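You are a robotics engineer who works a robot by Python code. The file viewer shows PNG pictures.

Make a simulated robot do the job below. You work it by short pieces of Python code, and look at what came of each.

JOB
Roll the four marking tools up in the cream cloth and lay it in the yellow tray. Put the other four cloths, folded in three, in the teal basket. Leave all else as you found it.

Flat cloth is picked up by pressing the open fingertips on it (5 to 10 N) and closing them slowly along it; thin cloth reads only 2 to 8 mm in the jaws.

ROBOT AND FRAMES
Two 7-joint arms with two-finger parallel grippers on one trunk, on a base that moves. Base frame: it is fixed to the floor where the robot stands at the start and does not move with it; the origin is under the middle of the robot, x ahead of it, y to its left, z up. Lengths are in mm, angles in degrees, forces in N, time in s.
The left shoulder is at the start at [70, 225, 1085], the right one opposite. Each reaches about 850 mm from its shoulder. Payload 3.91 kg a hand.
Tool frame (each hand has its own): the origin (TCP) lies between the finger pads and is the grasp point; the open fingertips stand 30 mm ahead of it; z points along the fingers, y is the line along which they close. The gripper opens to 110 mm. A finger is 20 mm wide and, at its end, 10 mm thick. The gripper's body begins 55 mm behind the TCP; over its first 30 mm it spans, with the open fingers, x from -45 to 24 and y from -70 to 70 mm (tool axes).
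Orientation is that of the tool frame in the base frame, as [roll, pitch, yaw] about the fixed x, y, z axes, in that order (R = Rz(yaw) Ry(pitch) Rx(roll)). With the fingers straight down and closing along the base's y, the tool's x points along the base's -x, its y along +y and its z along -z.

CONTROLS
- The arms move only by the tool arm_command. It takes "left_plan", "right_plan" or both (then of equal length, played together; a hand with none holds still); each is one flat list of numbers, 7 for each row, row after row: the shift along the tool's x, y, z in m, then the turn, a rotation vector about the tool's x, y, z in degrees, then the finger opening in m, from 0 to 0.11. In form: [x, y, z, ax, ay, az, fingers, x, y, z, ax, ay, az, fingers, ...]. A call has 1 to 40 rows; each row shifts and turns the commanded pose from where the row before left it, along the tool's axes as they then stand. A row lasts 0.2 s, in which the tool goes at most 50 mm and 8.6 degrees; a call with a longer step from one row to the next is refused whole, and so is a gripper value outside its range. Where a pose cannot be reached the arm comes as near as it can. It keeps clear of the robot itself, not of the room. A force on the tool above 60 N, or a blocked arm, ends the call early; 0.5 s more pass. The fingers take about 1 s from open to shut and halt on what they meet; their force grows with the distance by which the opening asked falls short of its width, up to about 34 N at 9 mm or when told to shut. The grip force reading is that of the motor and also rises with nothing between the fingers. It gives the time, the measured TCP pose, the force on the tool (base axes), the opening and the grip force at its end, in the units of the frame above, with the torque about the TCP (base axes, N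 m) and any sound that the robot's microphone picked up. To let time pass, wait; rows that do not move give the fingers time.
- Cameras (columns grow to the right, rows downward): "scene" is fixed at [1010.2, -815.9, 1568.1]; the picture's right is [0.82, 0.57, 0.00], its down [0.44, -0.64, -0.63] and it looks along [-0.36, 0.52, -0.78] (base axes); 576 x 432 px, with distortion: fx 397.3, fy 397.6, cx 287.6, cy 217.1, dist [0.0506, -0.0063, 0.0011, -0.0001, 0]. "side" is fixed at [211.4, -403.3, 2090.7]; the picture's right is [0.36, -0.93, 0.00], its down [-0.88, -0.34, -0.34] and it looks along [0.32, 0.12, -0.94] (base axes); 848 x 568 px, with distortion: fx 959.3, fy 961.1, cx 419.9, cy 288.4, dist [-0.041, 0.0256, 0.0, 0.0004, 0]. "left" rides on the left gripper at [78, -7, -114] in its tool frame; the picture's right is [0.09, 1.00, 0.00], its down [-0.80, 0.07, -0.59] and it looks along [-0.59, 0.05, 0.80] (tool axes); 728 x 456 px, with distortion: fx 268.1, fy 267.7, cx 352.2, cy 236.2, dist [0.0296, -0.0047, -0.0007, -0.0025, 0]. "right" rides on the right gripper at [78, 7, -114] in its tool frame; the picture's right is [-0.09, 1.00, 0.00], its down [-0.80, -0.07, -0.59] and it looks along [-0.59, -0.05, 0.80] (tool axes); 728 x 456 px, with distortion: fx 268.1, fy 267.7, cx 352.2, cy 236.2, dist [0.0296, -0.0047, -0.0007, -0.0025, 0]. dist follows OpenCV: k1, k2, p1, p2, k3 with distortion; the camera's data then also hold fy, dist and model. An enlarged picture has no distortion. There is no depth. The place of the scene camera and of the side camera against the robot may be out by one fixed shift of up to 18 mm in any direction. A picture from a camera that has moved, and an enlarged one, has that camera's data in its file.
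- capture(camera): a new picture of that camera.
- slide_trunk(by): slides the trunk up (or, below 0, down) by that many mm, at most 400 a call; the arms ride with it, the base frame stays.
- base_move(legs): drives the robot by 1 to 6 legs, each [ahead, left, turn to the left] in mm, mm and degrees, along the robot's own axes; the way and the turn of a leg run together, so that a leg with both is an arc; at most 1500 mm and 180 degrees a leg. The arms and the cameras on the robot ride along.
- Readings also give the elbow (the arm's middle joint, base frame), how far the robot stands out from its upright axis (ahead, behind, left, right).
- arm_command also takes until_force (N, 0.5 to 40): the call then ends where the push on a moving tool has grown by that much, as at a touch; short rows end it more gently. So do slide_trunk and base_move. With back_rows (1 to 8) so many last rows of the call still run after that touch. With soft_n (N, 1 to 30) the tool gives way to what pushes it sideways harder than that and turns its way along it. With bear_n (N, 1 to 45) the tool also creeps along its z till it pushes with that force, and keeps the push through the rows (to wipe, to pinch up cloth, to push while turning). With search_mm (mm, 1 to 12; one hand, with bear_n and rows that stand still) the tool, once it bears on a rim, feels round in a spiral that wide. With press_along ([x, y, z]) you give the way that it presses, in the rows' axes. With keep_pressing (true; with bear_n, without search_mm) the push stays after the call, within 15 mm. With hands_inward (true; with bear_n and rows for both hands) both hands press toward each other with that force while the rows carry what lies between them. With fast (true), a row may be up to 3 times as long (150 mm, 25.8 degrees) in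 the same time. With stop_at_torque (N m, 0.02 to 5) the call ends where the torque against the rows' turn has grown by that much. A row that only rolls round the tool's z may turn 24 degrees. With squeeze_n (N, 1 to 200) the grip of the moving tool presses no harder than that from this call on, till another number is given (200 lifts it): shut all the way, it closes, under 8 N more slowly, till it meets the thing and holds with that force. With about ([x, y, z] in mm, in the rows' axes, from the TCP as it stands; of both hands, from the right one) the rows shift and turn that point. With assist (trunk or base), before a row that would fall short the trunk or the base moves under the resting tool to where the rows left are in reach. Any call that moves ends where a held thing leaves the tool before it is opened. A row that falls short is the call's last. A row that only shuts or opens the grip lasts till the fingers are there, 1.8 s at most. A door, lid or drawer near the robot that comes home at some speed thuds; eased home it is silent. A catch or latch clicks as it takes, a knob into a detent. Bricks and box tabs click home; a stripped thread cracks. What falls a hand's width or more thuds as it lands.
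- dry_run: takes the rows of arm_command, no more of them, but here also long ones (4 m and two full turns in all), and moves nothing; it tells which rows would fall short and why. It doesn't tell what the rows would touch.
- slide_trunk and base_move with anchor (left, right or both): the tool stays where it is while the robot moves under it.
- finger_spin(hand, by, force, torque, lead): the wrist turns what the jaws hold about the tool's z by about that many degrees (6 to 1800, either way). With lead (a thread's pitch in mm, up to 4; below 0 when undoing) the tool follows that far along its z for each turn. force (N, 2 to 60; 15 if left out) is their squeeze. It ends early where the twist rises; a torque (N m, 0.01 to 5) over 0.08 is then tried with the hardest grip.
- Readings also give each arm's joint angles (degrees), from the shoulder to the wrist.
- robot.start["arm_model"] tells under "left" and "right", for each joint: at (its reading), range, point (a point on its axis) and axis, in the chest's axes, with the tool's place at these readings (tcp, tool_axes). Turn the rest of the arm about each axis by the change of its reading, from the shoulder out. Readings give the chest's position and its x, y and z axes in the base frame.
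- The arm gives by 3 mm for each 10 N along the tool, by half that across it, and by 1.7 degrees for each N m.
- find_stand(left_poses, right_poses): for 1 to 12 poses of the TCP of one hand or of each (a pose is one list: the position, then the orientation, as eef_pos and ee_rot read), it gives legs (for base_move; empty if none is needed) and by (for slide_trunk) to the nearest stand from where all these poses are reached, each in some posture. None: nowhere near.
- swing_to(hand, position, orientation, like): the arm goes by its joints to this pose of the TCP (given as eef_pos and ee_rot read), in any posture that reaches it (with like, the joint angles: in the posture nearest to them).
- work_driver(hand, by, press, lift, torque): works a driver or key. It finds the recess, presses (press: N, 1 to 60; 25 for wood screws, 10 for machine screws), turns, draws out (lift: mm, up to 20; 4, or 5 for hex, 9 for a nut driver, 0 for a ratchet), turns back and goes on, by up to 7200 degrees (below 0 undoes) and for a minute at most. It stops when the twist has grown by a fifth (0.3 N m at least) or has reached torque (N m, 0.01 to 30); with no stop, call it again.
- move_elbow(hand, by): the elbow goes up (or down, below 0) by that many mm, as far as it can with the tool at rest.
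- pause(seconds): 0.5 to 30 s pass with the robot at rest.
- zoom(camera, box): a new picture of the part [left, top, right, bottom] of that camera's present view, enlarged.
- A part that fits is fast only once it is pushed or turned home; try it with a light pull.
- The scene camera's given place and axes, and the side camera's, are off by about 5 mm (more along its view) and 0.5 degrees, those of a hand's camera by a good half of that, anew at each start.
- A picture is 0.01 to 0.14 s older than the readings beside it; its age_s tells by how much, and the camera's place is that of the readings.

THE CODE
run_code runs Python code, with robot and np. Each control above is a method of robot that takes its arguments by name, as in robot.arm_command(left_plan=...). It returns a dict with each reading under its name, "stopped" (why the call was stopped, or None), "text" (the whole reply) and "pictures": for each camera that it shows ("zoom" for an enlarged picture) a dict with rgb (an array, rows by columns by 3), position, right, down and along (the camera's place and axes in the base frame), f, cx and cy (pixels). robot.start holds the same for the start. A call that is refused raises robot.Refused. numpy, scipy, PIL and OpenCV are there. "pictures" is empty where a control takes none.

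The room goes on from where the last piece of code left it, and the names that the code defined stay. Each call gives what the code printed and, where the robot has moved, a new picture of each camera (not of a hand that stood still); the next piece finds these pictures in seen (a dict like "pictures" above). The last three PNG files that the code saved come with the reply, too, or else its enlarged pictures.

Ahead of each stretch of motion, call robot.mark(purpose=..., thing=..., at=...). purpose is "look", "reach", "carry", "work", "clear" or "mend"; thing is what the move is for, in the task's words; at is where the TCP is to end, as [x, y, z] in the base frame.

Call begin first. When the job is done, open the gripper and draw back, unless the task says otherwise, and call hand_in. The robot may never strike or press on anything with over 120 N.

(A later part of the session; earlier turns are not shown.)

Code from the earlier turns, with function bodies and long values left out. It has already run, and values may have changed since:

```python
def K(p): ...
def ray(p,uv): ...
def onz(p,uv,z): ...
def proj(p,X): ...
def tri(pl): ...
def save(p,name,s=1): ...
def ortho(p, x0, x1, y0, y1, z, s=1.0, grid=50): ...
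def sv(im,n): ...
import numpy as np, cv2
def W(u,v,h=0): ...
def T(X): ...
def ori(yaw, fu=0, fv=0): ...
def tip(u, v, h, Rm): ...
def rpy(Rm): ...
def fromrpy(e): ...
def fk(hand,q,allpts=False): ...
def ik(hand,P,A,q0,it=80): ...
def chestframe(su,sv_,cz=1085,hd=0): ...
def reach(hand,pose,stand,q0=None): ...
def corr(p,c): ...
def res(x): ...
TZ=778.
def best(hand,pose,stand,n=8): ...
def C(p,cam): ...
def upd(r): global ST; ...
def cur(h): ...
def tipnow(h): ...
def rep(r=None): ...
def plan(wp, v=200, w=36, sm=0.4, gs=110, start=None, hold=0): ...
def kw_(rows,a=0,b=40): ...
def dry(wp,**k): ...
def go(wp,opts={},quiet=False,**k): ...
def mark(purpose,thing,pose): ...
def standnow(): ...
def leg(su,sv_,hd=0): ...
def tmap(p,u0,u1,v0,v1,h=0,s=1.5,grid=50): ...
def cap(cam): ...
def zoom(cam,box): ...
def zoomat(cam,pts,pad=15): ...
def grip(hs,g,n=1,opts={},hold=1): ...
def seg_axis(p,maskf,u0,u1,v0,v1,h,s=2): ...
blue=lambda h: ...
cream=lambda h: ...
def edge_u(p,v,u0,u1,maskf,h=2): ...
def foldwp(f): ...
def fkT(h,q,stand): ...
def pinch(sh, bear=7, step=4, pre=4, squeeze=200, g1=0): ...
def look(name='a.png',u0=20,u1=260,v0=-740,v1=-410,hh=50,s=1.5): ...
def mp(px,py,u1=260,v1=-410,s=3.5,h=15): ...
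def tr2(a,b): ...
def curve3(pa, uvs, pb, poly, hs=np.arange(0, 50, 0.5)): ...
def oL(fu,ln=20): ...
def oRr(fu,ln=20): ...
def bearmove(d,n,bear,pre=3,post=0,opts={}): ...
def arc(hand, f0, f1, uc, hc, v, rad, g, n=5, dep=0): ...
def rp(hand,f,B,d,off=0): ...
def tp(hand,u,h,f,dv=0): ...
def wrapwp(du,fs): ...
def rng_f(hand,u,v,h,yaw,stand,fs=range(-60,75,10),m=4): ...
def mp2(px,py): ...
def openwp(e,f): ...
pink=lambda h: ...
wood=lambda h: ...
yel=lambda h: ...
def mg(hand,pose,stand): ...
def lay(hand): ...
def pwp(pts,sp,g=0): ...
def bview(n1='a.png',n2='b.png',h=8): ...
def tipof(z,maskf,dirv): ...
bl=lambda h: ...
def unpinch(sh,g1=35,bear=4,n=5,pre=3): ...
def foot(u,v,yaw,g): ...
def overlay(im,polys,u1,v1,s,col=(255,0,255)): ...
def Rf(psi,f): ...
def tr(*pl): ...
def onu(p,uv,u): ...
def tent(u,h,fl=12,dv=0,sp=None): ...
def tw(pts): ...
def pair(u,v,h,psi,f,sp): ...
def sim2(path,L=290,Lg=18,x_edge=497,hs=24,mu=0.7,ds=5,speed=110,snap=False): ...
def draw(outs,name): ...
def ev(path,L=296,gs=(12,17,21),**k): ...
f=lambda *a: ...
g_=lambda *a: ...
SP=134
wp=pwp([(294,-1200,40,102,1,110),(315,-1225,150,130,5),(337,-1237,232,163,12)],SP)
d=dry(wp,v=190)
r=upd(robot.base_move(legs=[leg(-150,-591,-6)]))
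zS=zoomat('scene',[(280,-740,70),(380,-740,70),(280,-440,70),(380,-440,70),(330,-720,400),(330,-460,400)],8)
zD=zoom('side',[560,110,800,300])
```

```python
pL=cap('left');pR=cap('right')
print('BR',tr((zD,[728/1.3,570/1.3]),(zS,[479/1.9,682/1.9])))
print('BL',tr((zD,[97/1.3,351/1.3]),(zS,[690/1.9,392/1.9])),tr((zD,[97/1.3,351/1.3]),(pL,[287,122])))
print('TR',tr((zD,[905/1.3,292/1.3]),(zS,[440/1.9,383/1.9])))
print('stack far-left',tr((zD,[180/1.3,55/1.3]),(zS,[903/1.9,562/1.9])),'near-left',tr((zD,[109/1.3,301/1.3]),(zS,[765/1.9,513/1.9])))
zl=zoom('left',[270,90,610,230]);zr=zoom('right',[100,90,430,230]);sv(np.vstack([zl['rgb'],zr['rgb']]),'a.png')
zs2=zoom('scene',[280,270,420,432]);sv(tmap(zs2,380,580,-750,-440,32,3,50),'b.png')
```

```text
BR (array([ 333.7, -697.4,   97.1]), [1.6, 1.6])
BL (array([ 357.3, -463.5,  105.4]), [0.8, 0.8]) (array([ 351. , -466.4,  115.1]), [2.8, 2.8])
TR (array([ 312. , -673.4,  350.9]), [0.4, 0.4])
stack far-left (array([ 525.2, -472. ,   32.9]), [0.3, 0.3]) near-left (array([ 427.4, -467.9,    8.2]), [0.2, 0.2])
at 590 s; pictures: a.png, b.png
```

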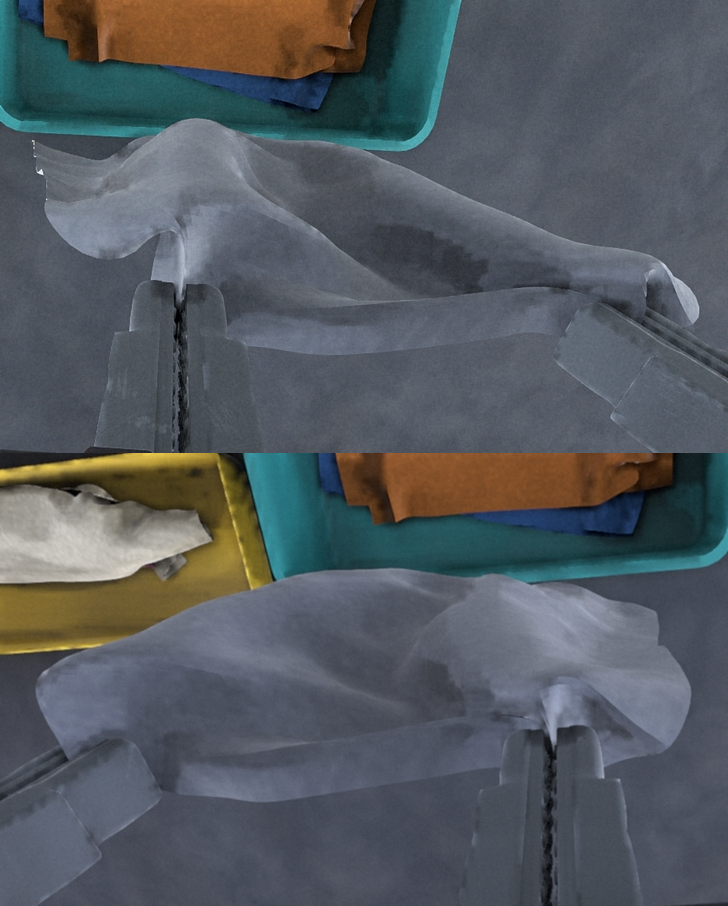

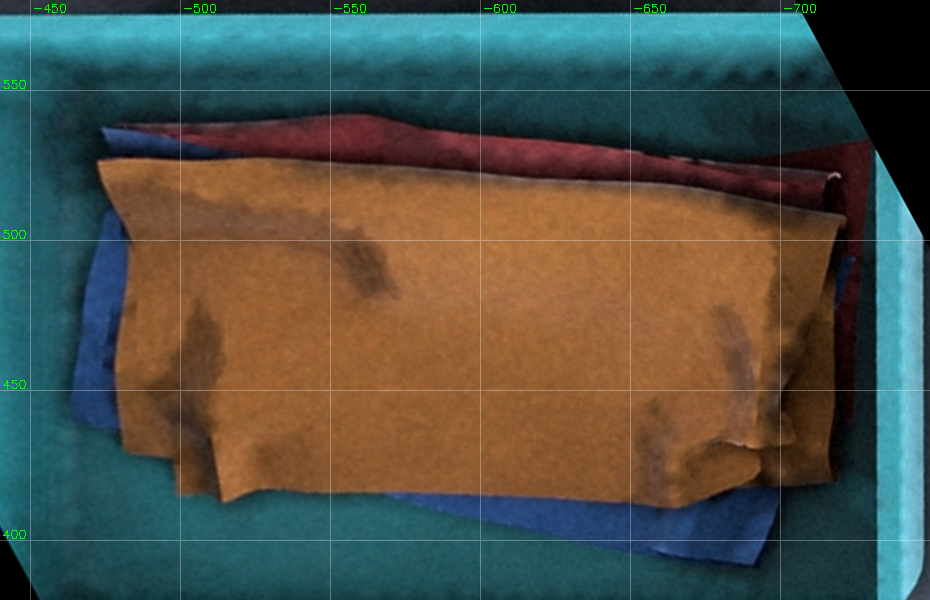

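```python
VC=-605;PS=175
wp=pwp([(400,-600,385,178,13),(485,VC,365,PS,15),(502,VC,322,PS,14,110),(502,VC,292,PS,13,60),(460,VC,272,PS,11,70),(412,VC,249,PS,8,90),(378,VC,228,PS,6,90),(350,VC,207,PS,4,90)],SP)
d=dry(wp,v=170)
if 'every row' in d['text']:
    mark('work','grey cloth (fold in three into the teal basket)',wp['right'][-1][0])
    r=go(wp,v=170)
    zs=zoom('scene',[270,240,420,425]);save(zs,'a.png',2)
    sv(np.hstack([tmap(zs,380,580,-750,-440,33,2,50),tmap(cap('right'),380,580,-750,-440,33,2,50)]),'b.png')
```

```text
dry 22 rows: every row is in reach
  | left joints allow a turn about the tool's z of: [160.0, -200.0]
  | right joints allow a turn about the tool's z of: [200.0, -170.0]
L tip [ 356.5 -539.5  206.9] z [0.06, -0.11, -0.99] F [2.1 2.7 1. ] gap 1.7 g 27.8 q [101, 30, -119, 98, -59, 5, -22]
R tip [ 344.3 -673.   206.5] z [0.08, 0.1, -0.99] F [-0.2  2.2  0.1] gap 1.7 g 20.5 q [100, 16, -118, 91, -58, 7, -16]
at 596 s; pictures: scene, right, left, side, a.png, b.png
```

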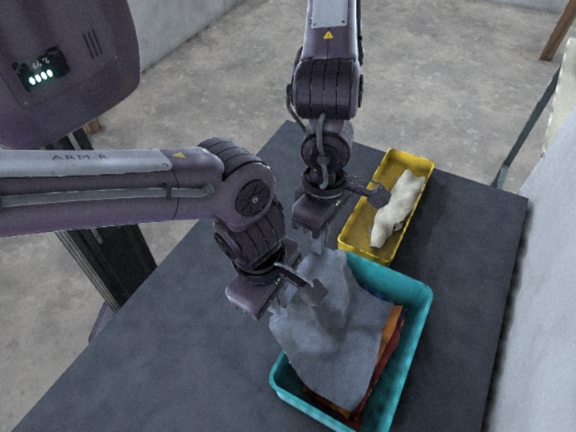

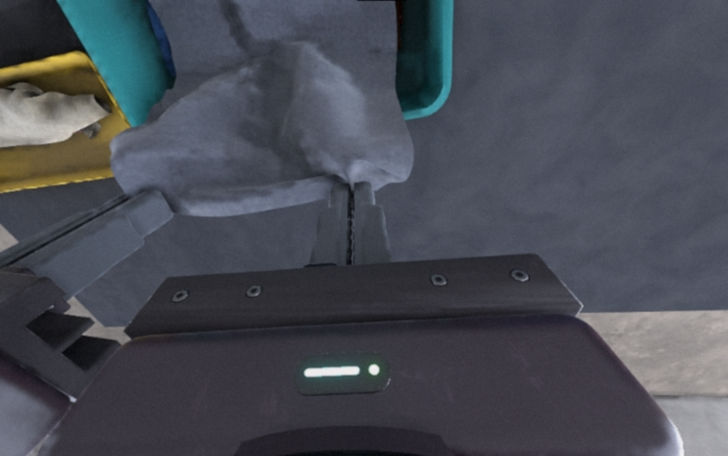

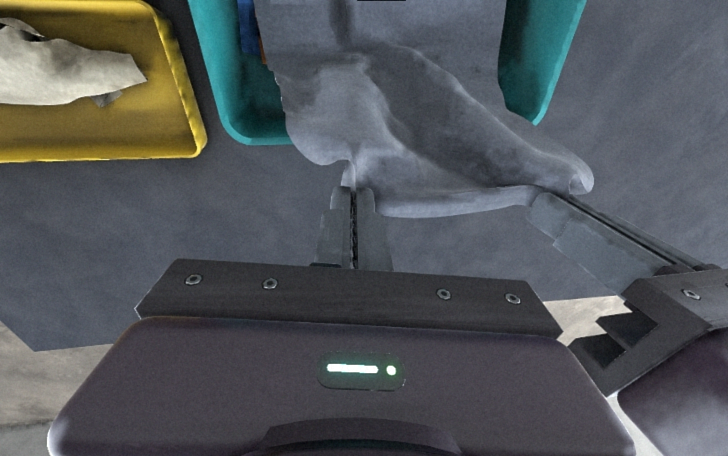

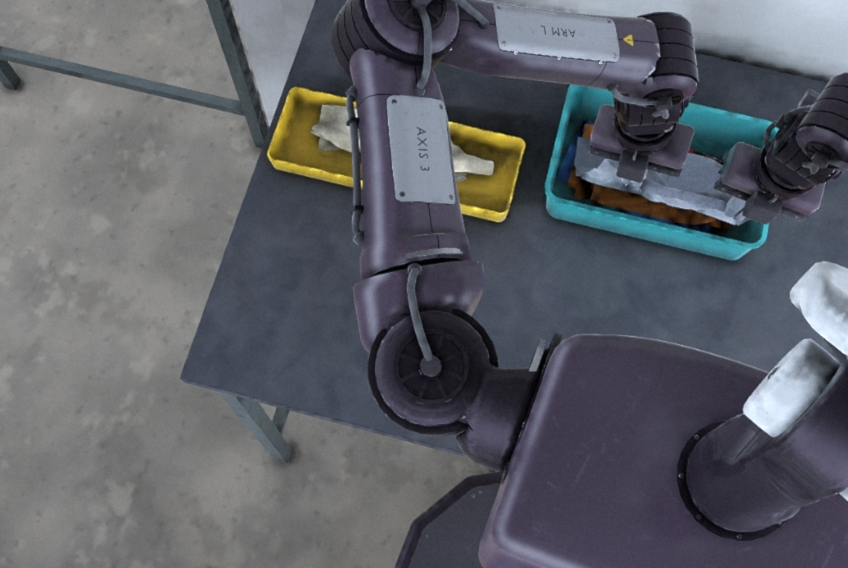

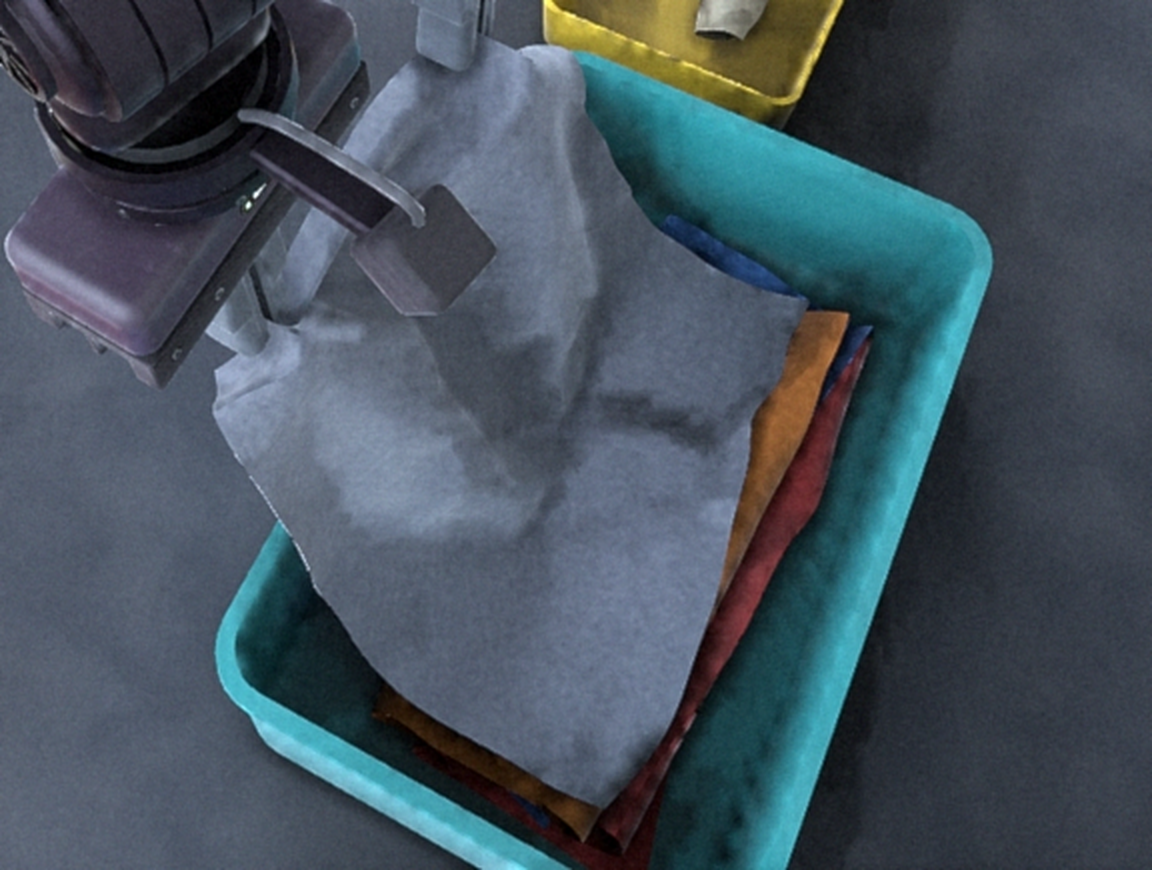

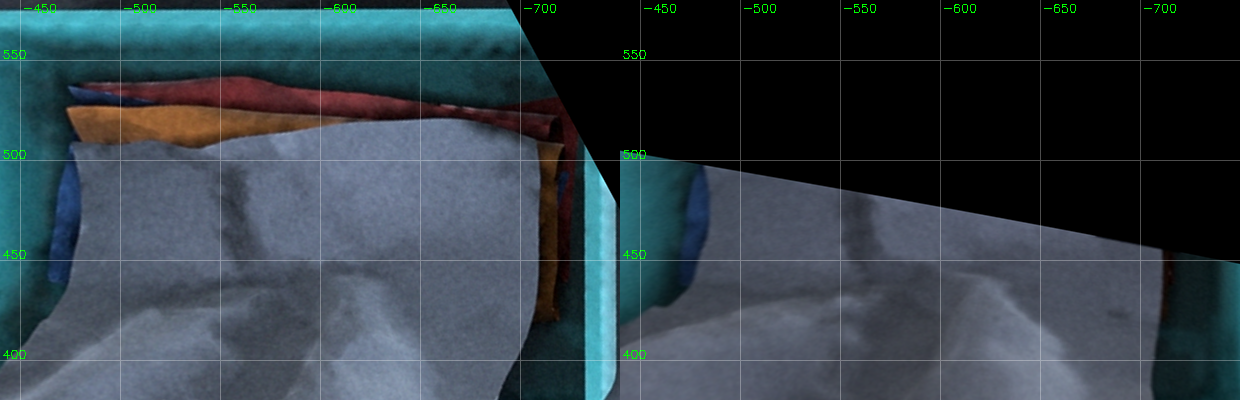

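```python
VC=-603;PS=179
wp=pwp([(386,VC,203,177,8),(436,VC,196,PS,12),(484,VC,162,PS,14),(514,VC,115,PS,14)],SP)
d=dry(wp,v=120)
if 'every row' in d['text']:
    mark('work','grey cloth (fold in three into the teal basket)',wp['right'][-1][0])
    r=go(wp,v=120)
    bview(h=32)
```

```text
dry 11 rows: every row is in reach
  | left joints allow a turn about the tool's z of: [150.0, -360.0]
  | right joints allow a turn about the tool's z of: [340.0, -150.0]
L tip [ 515.3 -535.5  115.2] z [0.24, -0.11, -0.97] F [ 1.6  0.3 -0.5] gap 1.7 g 27.7 q [86, 15, -124, 56, -44, 8, -36]
R tip [ 512.5 -669.3  115.2] z [0.24, 0.1, -0.97] F [ 0.6 -0.4  0.1] gap 1.7 g 20.5 q [82, -8, -130, 33, -44, 19, -39]
at 599 s; pictures: scene, right, left, side, b.png, a.png
```

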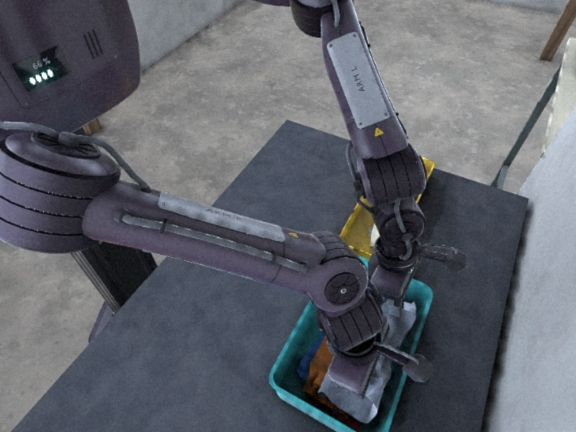

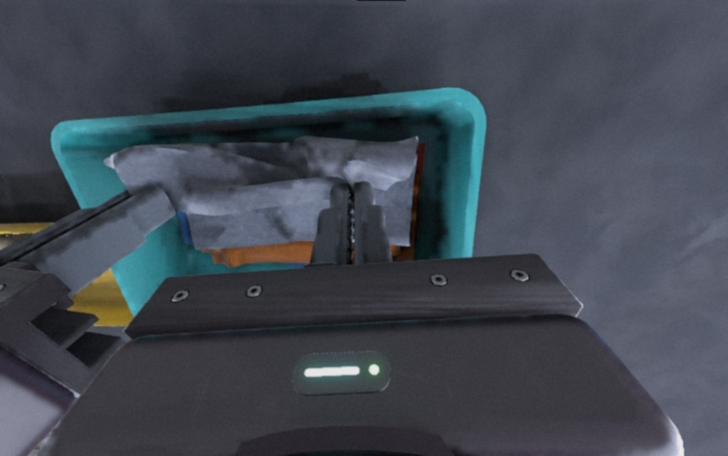

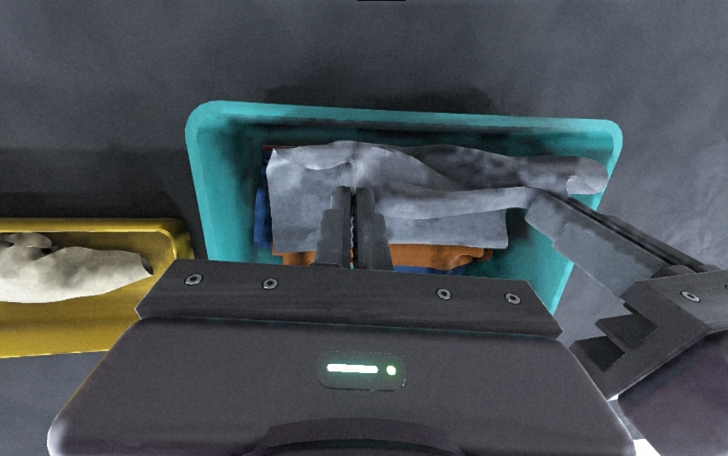

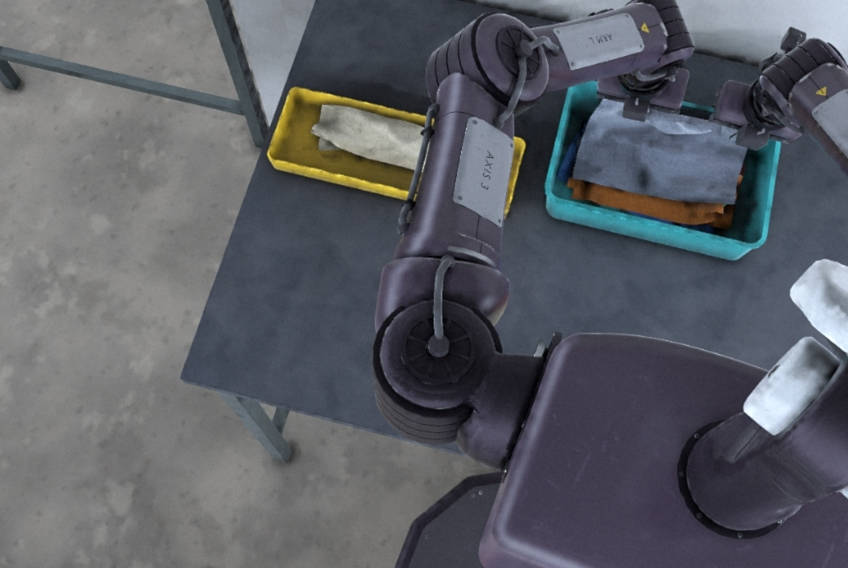

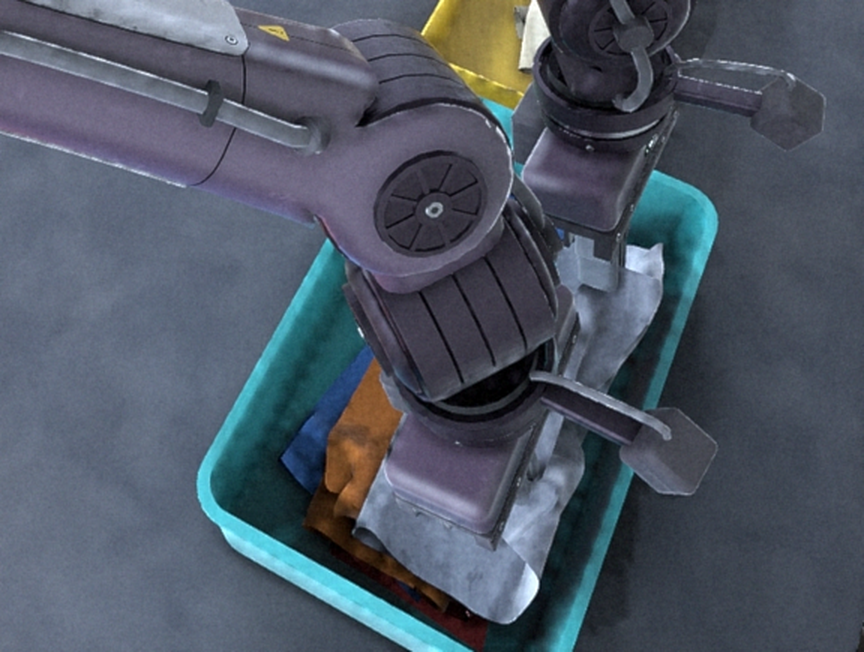

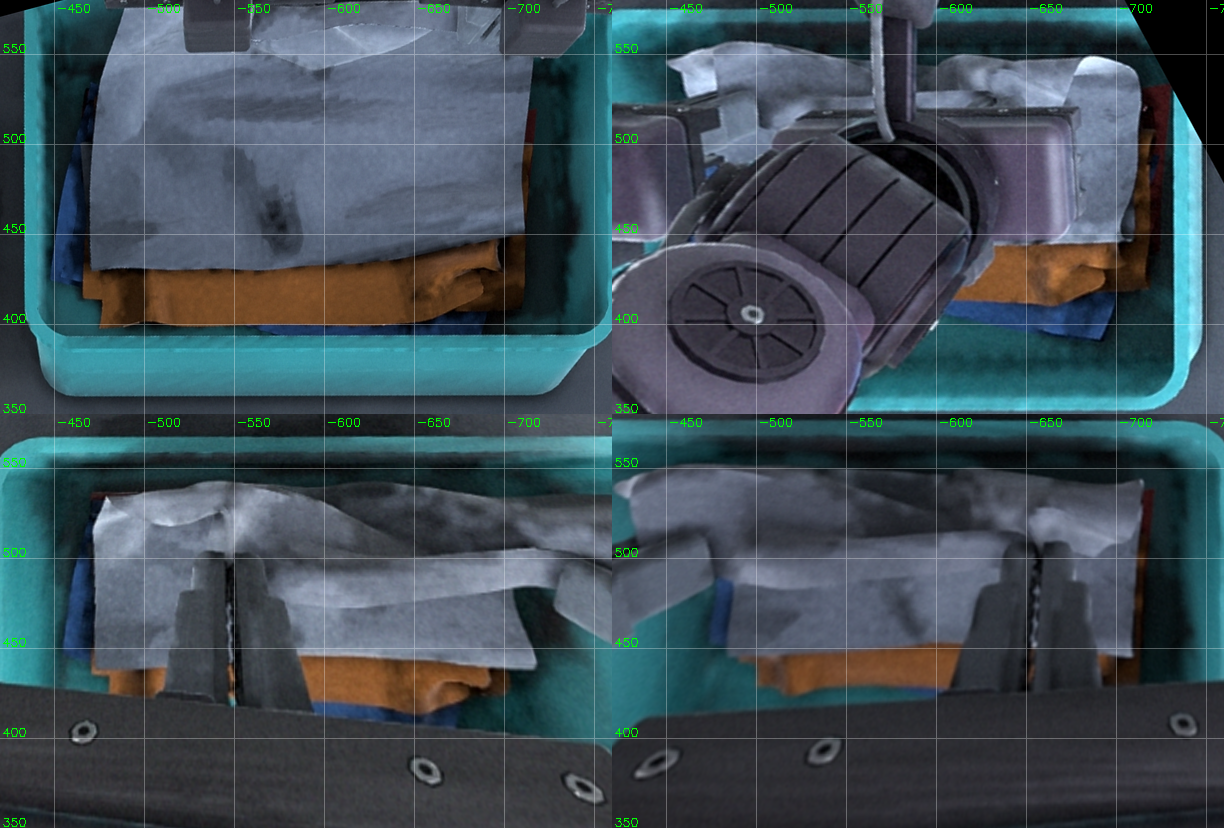

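```python
def nf(X):
    i=np.argmax(np.diff(X[:,0])>0);return X[i,0]
pO=[(322,205,5),(370,218,10),(420,211,14),(470,178,16),(503,127,16)]
pG=[(350,207,4),(386,203,8),(436,196,12),(484,162,14),(514,115,14)]
for L in(285,275,265):
    X=sim2(pO,L=L,Lg=15,x_edge=497,hs=20,mu=2)[-1];Y=sim2(pG,L=L,Lg=15,x_edge=513,hs=31,mu=2)[-1]
    print(L,'orange',X[0,0].round(),nf(X).round(),'grey',Y[0,0].round(),nf(Y).round())
z=zoom('scene',[305,355,395,432]);save(z,'a.png',1.8)
```

```text
285 orange 494.0 405.0 grey 513.0 411.0
275 orange 481.0 403.0 grey 513.0 415.0
265 orange 465.0 400.0 grey 506.0 417.0
at 599 s; pictures: a.png
```

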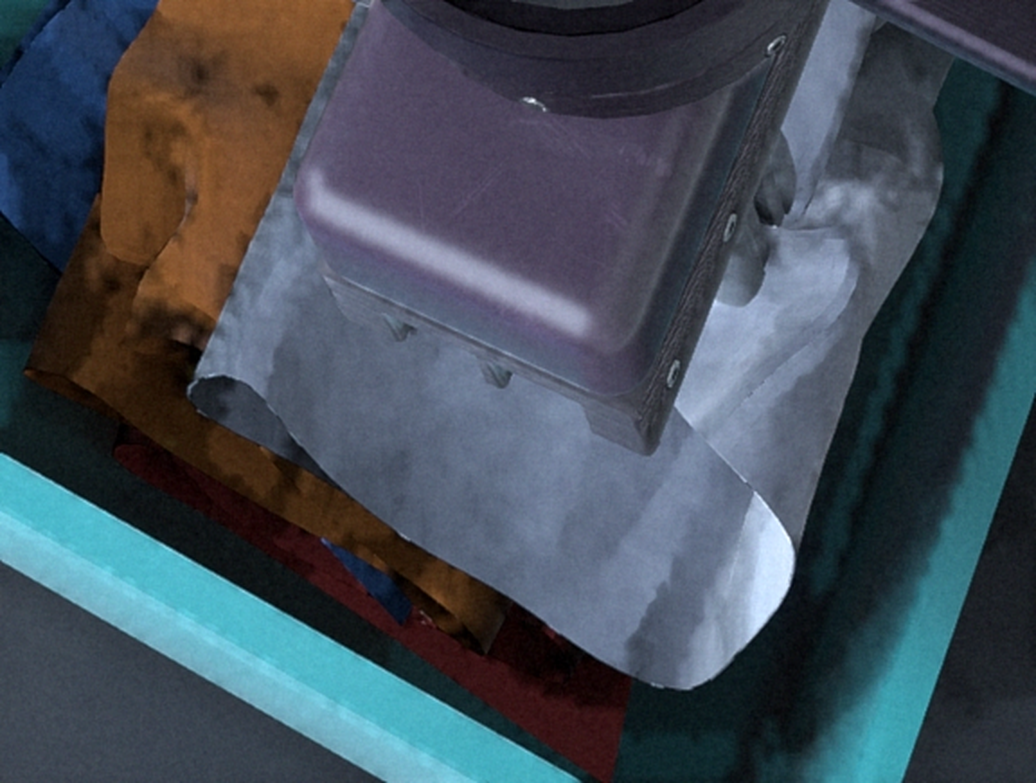

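```python
def dens(P,n=200):
    P=np.array(P,float);s=np.r_[0,np.cumsum(np.linalg.norm(np.diff(P,axis=0),axis=1))];t=np.linspace(0,s[-1],n);return np.c_[np.interp(t,s,P[:,0]),np.interp(t,s,P[:,1])]
def match(pa,A,pb,B):
    Bd=dens(B);out=[]
    for a in A:
        c=[tr((pa,a),(pb,b)) for b in Bd];e=np.array([x[1][0] for x in c]);k=np.argmin(e);out.append((c[k][0].round().tolist(),e[k]))
    return out
A=np.array([(433,396),(450,450),(467,520),(466,600),(479,682)])/1.9
B=np.array([(935,283),(945,298),(885,367),(830,440),(782,515),(728,570)])/1.3
for x in match(zS,A,zD,B):print(x)
zr=zoom('right',[340,120,450,260]);zl=zoom('left',[240,130,370,265]);zd=zoom('side',[690,100,780,230])
sv(np.hstack([zr['rgb'],zl['rgb']]),'a.png');save(zd,'b.png',1.3)
```

```text
([314.0, -682.0, 354.0], np.float64(0.1))
([326.0, -690.0, 330.0], np.float64(0.1))
([335.0, -695.0, 284.0], np.float64(0.0))
([327.0, -694.0, 190.0], np.float64(0.0))
([334.0, -698.0, 98.0], np.float64(1.6))
at 599 s; pictures: a.png, b.png
```

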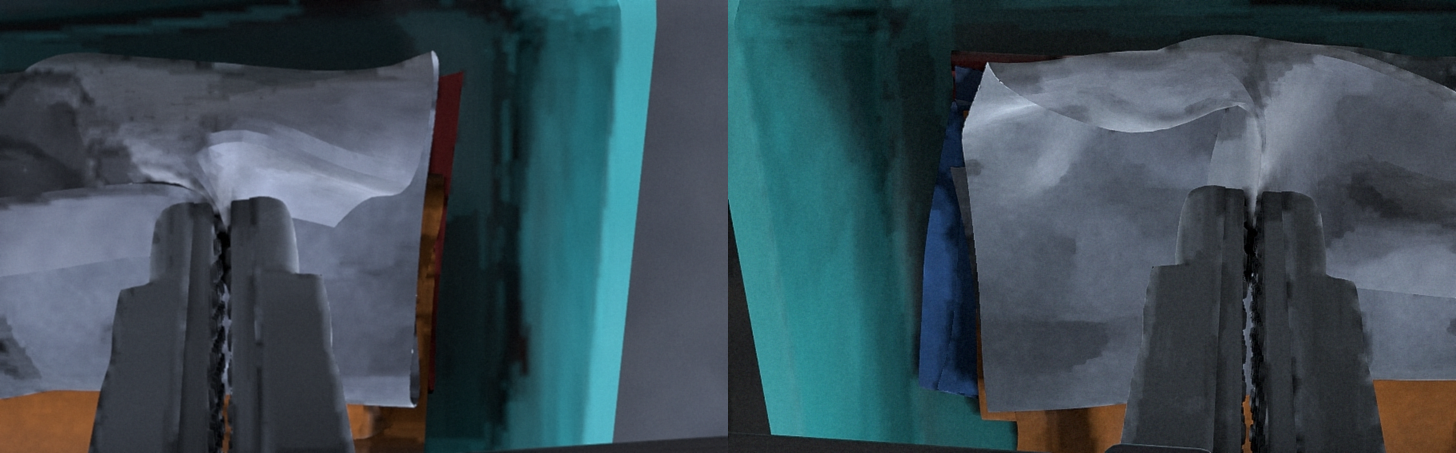

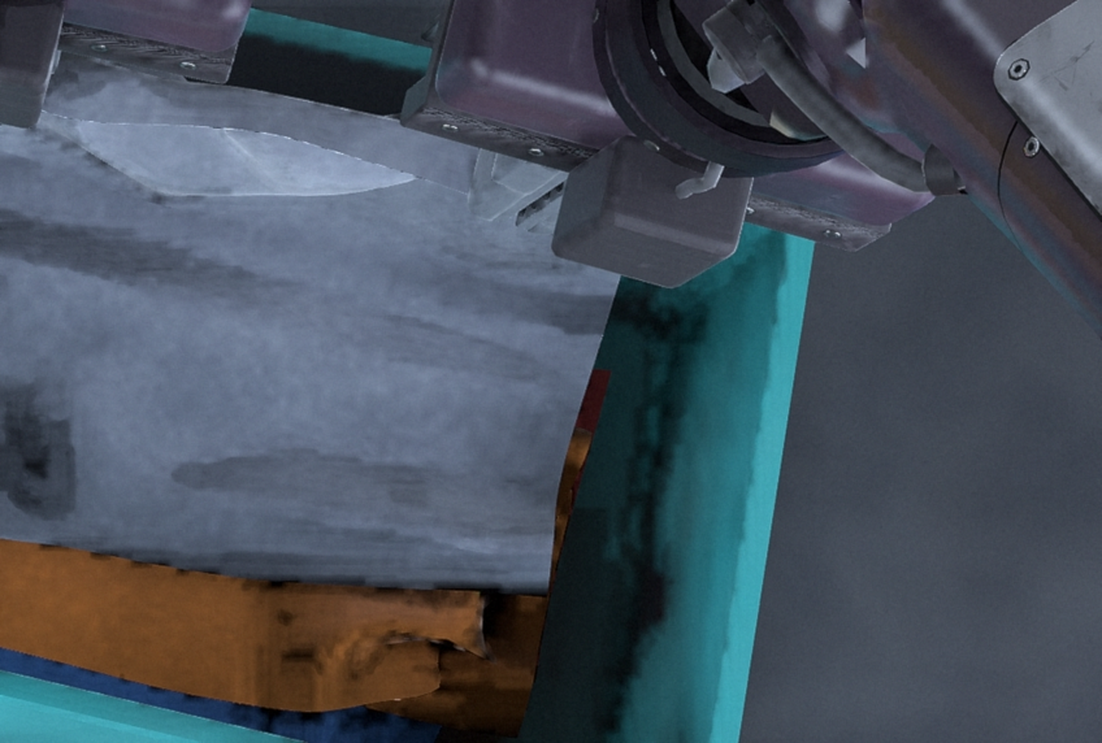

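```python
for h in(26,32):print(h,T(onz(zl,[[224,168],[258,410]],TZ+h)),T(onz(zr,[[414,406]],TZ+h+6)))
zl3=zoom('left',[255,160,290,200]);save(zl3,'a.png')
print(tr((z,[190/1.8,390/1.8]),(zr,[414,406])),tr((z,[790/1.8,560/1.8]),(zr,[434,52])))
```

```text
26 [[ 506.3 -468.    26. ]
 [ 435.1 -471.8   26. ]] [[ 445.3 -710.1   32. ]]
32 [[ 507.5 -469.1   32. ]
 [ 438.  -472.8   32. ]] [[ 448.1 -709.6   38. ]]
(array([ 447.2, -709.5,   36.6]), [0.3, 0.3]) (array([ 545.2, -707.1,  104.1]), [2.1, 2.1])
at 599 s; pictures: a.png
```

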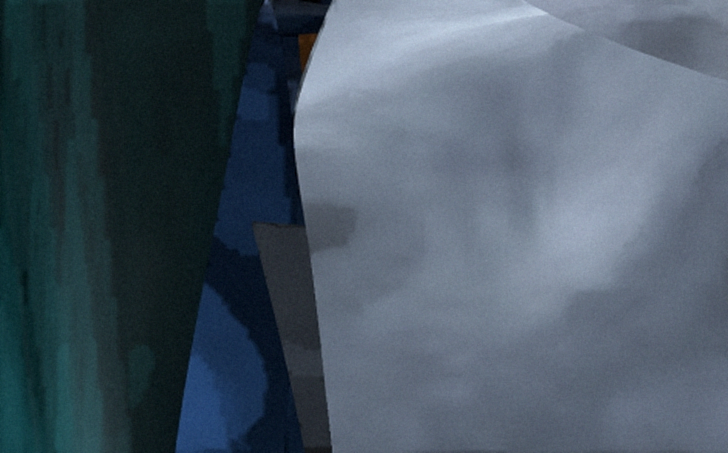

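```python
PS=178
wp=pwp([(484,VC,158,PS,13),(440,VC,185,PS,11),(400,VC,181,PS,8),(440,VC,172,PS,11),(482,VC,139,PS,13),(506,VC,102,PS,13)],SP)
d=dry(wp,v=120)
if 'every row' in d['text']:
    mark('mend','grey cloth (even out the first fold)',wp['right'][-1][0])
    r=go(wp,v=120)
    bview(h=32)
```

```text
dry 14 rows: every row is in reach
  | left joints allow a turn about the tool's z of: [150.0, -360.0]
  | right joints allow a turn about the tool's z of: [330.0, -150.0]
L tip [ 508.4 -536.1  101.9] z [0.23, -0.11, -0.97] F [0.4 1.5 0.4] gap 1.7 g 28.0 q [85, 14, -124, 56, -44, 8, -36]
R tip [ 503.9 -670.7  101.9] z [0.23, 0.1, -0.97] F [0.  1.2 0.6] gap 1.7 g 20.5 q [80, -7, -125, 33, -47, 16, -42]
at 603 s; pictures: scene, right, left, side, b.png, a.png
```

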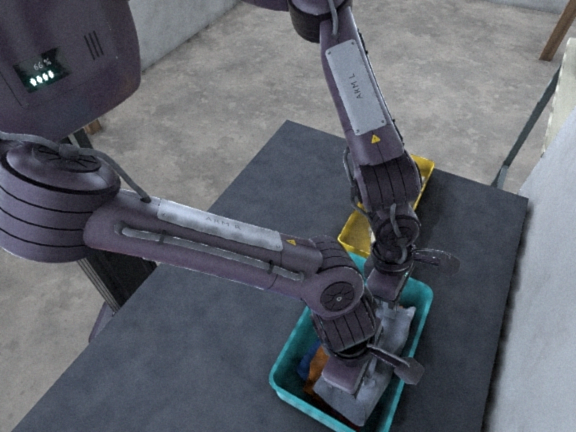

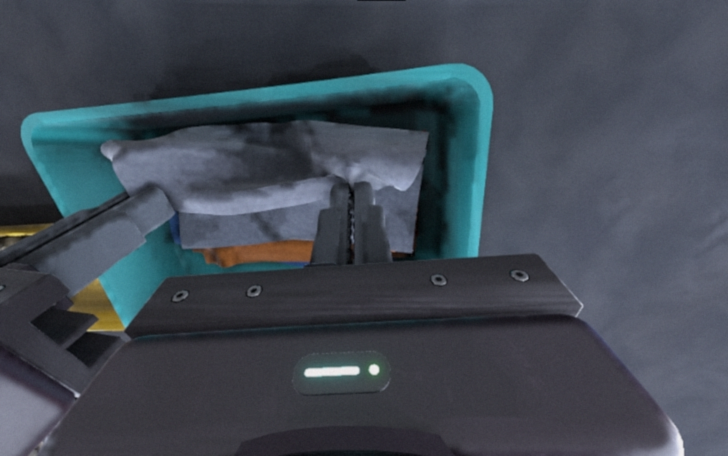

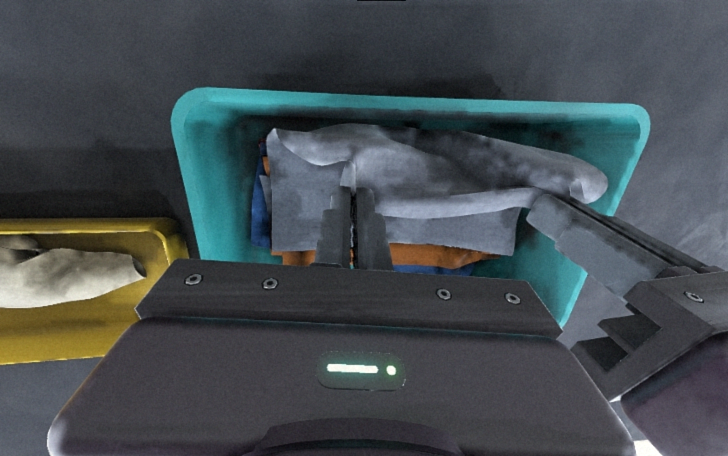

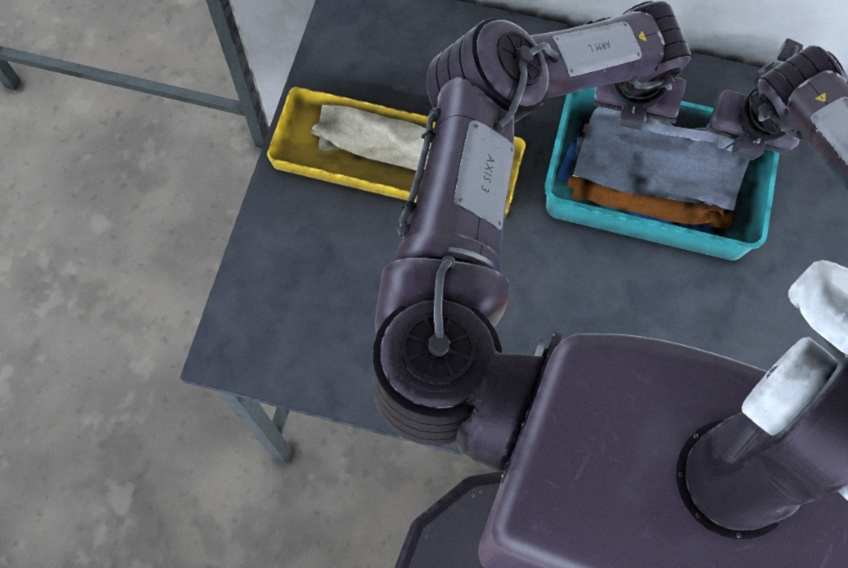

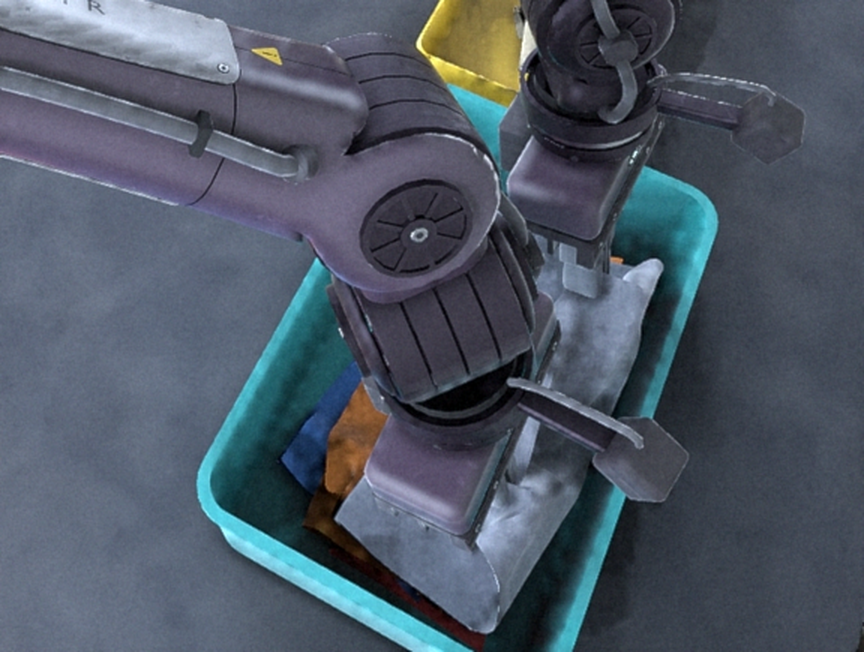

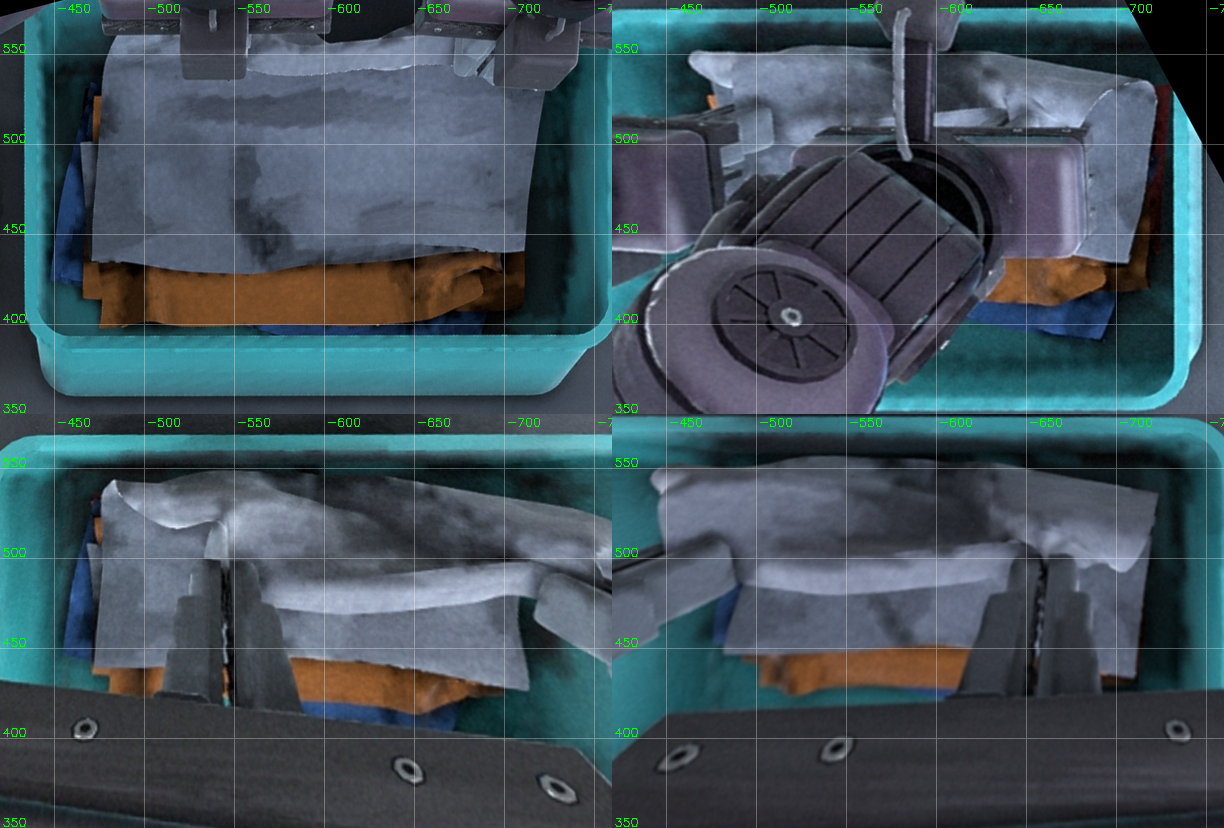

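```python
rep()
wp=pwp([(492,VC+1,86,PS,9),(464,VC+3,70,PS,4),(437,VC+5,58,PS,0)],SP)
d=dry(wp,v=90)
if 'every row' in d['text']:
    mark('work','grey cloth (fold in three into the teal basket)',wp['right'][-1][0])
    r=go(wp,v=90)
    bview(h=42)
```

```text
L tip [ 508.4 -536.1  101.9] z [0.23, -0.11, -0.97] F [0.4 1.5 0.4] gap 1.7 g 28.0 q [85, 14, -124, 56, -44, 8, -36]
R tip [ 503.9 -670.7  101.9] z [0.23, 0.1, -0.97] F [0.  1.2 0.6] gap 1.7 g 20.5 q [80, -7, -125, 33, -47, 16, -42]
dry 7 rows: every row is in reach
  | left joints allow a turn about the tool's z of: [150.0, -360.0]
  | right joints allow a turn about the tool's z of: [80.0, -150.0]
L tip [ 439.6 -530.7   58.2] z [-0.01, -0.11, -0.99] F [3.  2.9 1.1] gap 1.7 g 27.5 q [80, 12, -125, 52, -49, 17, -38]
R tip [ 435.4 -663.7   57.8] z [0.01, 0.11, -0.99] F [ 0.6  0.6 -0.5] gap 1.7 g 20.9 q [74, -11, -128, 27, -53, 26, -42]
at 605 s; pictures: scene, right, left, side, b.png, a.png
```

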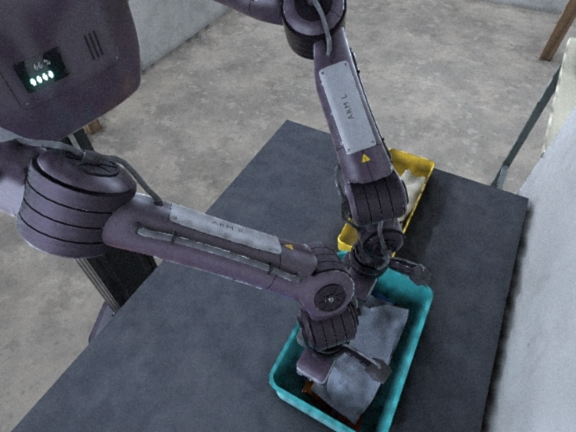

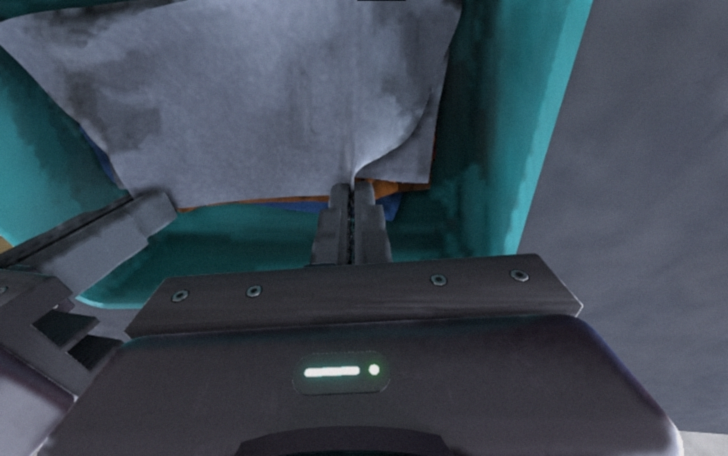

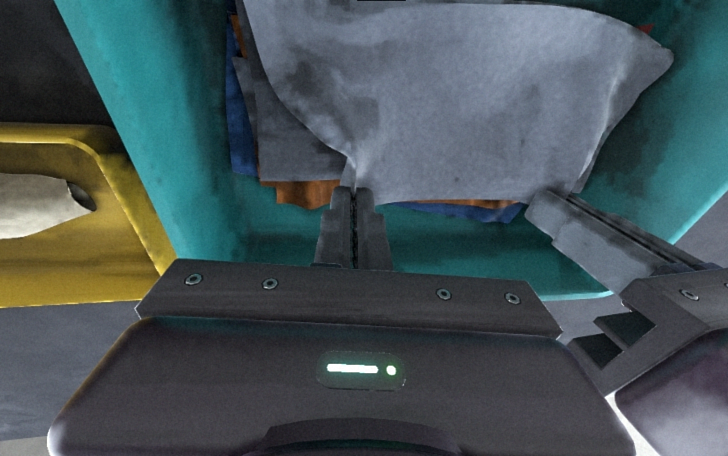

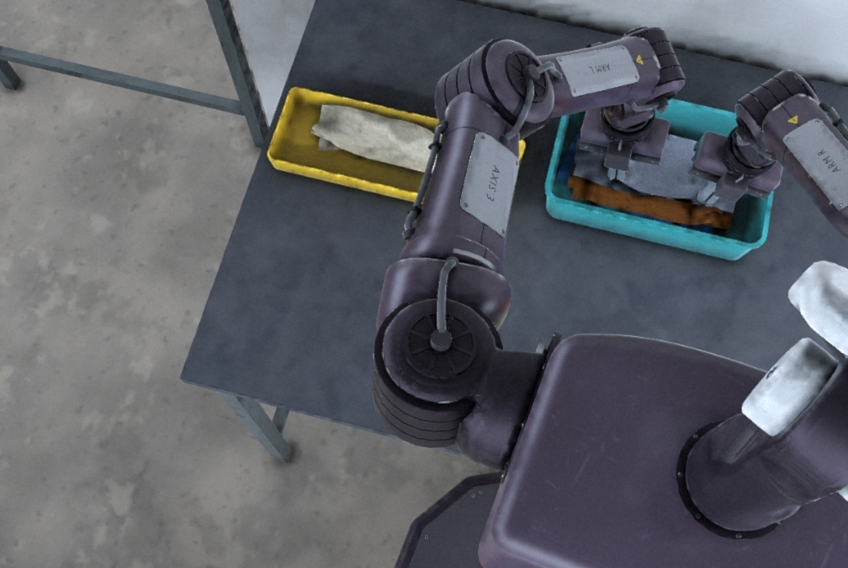

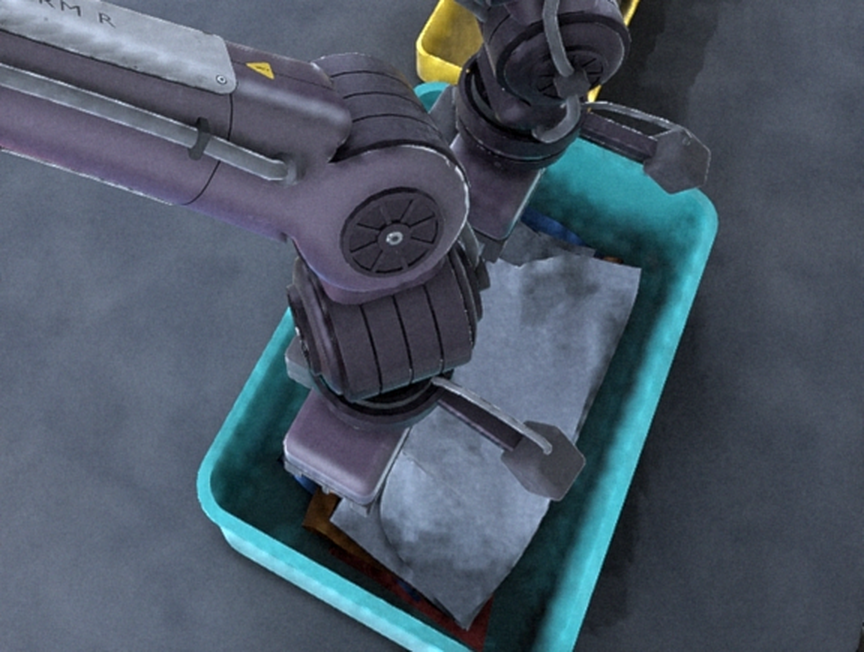

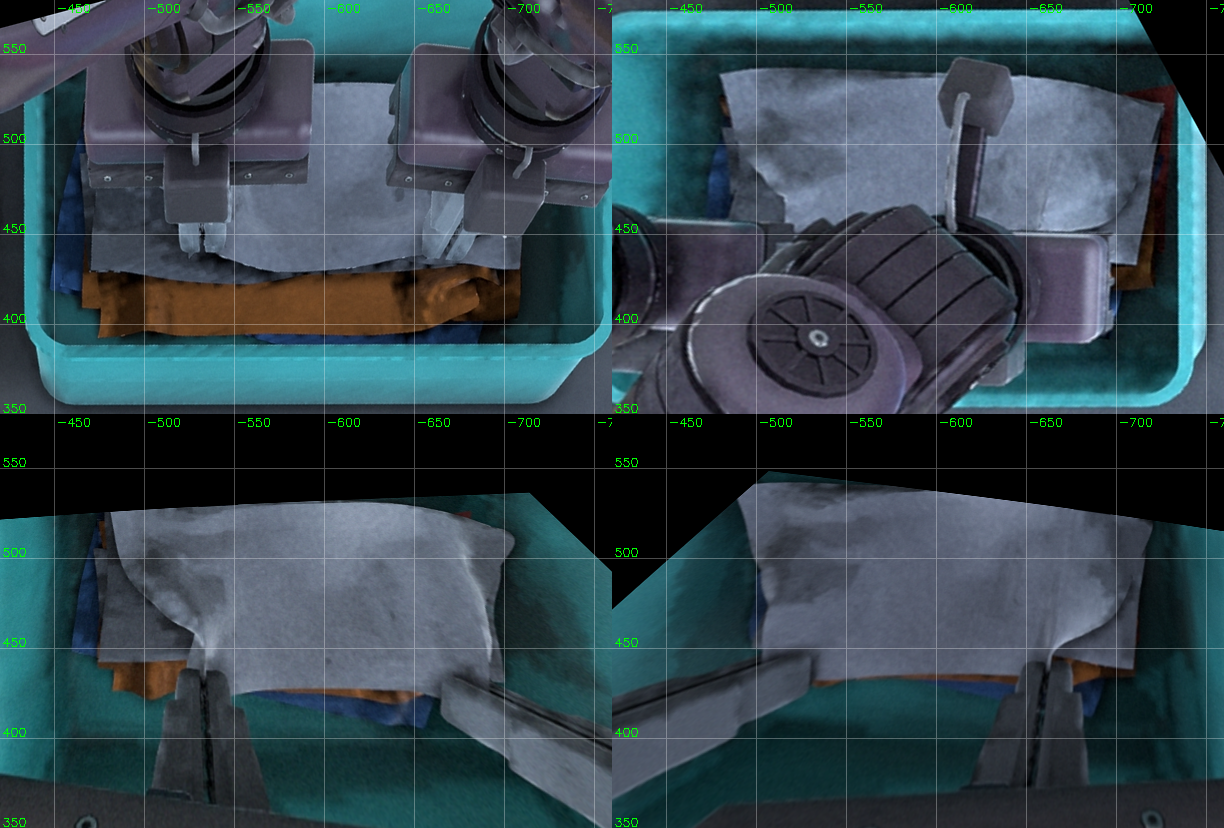

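```python
zr=zoom('right',[320,60,470,215]);zl=zoom('left',[235,50,395,215]);zd=zoom('side',[565,130,760,225]);zs=zoom('scene',[295,270,420,432])
sv(np.hstack([zl['rgb'],zr['rgb']]),'a.png');save(zd,'b.png',1.4);save(zs,'c.png',2)
```

```text
at 605 s; pictures: a.png, b.png, c.png
```

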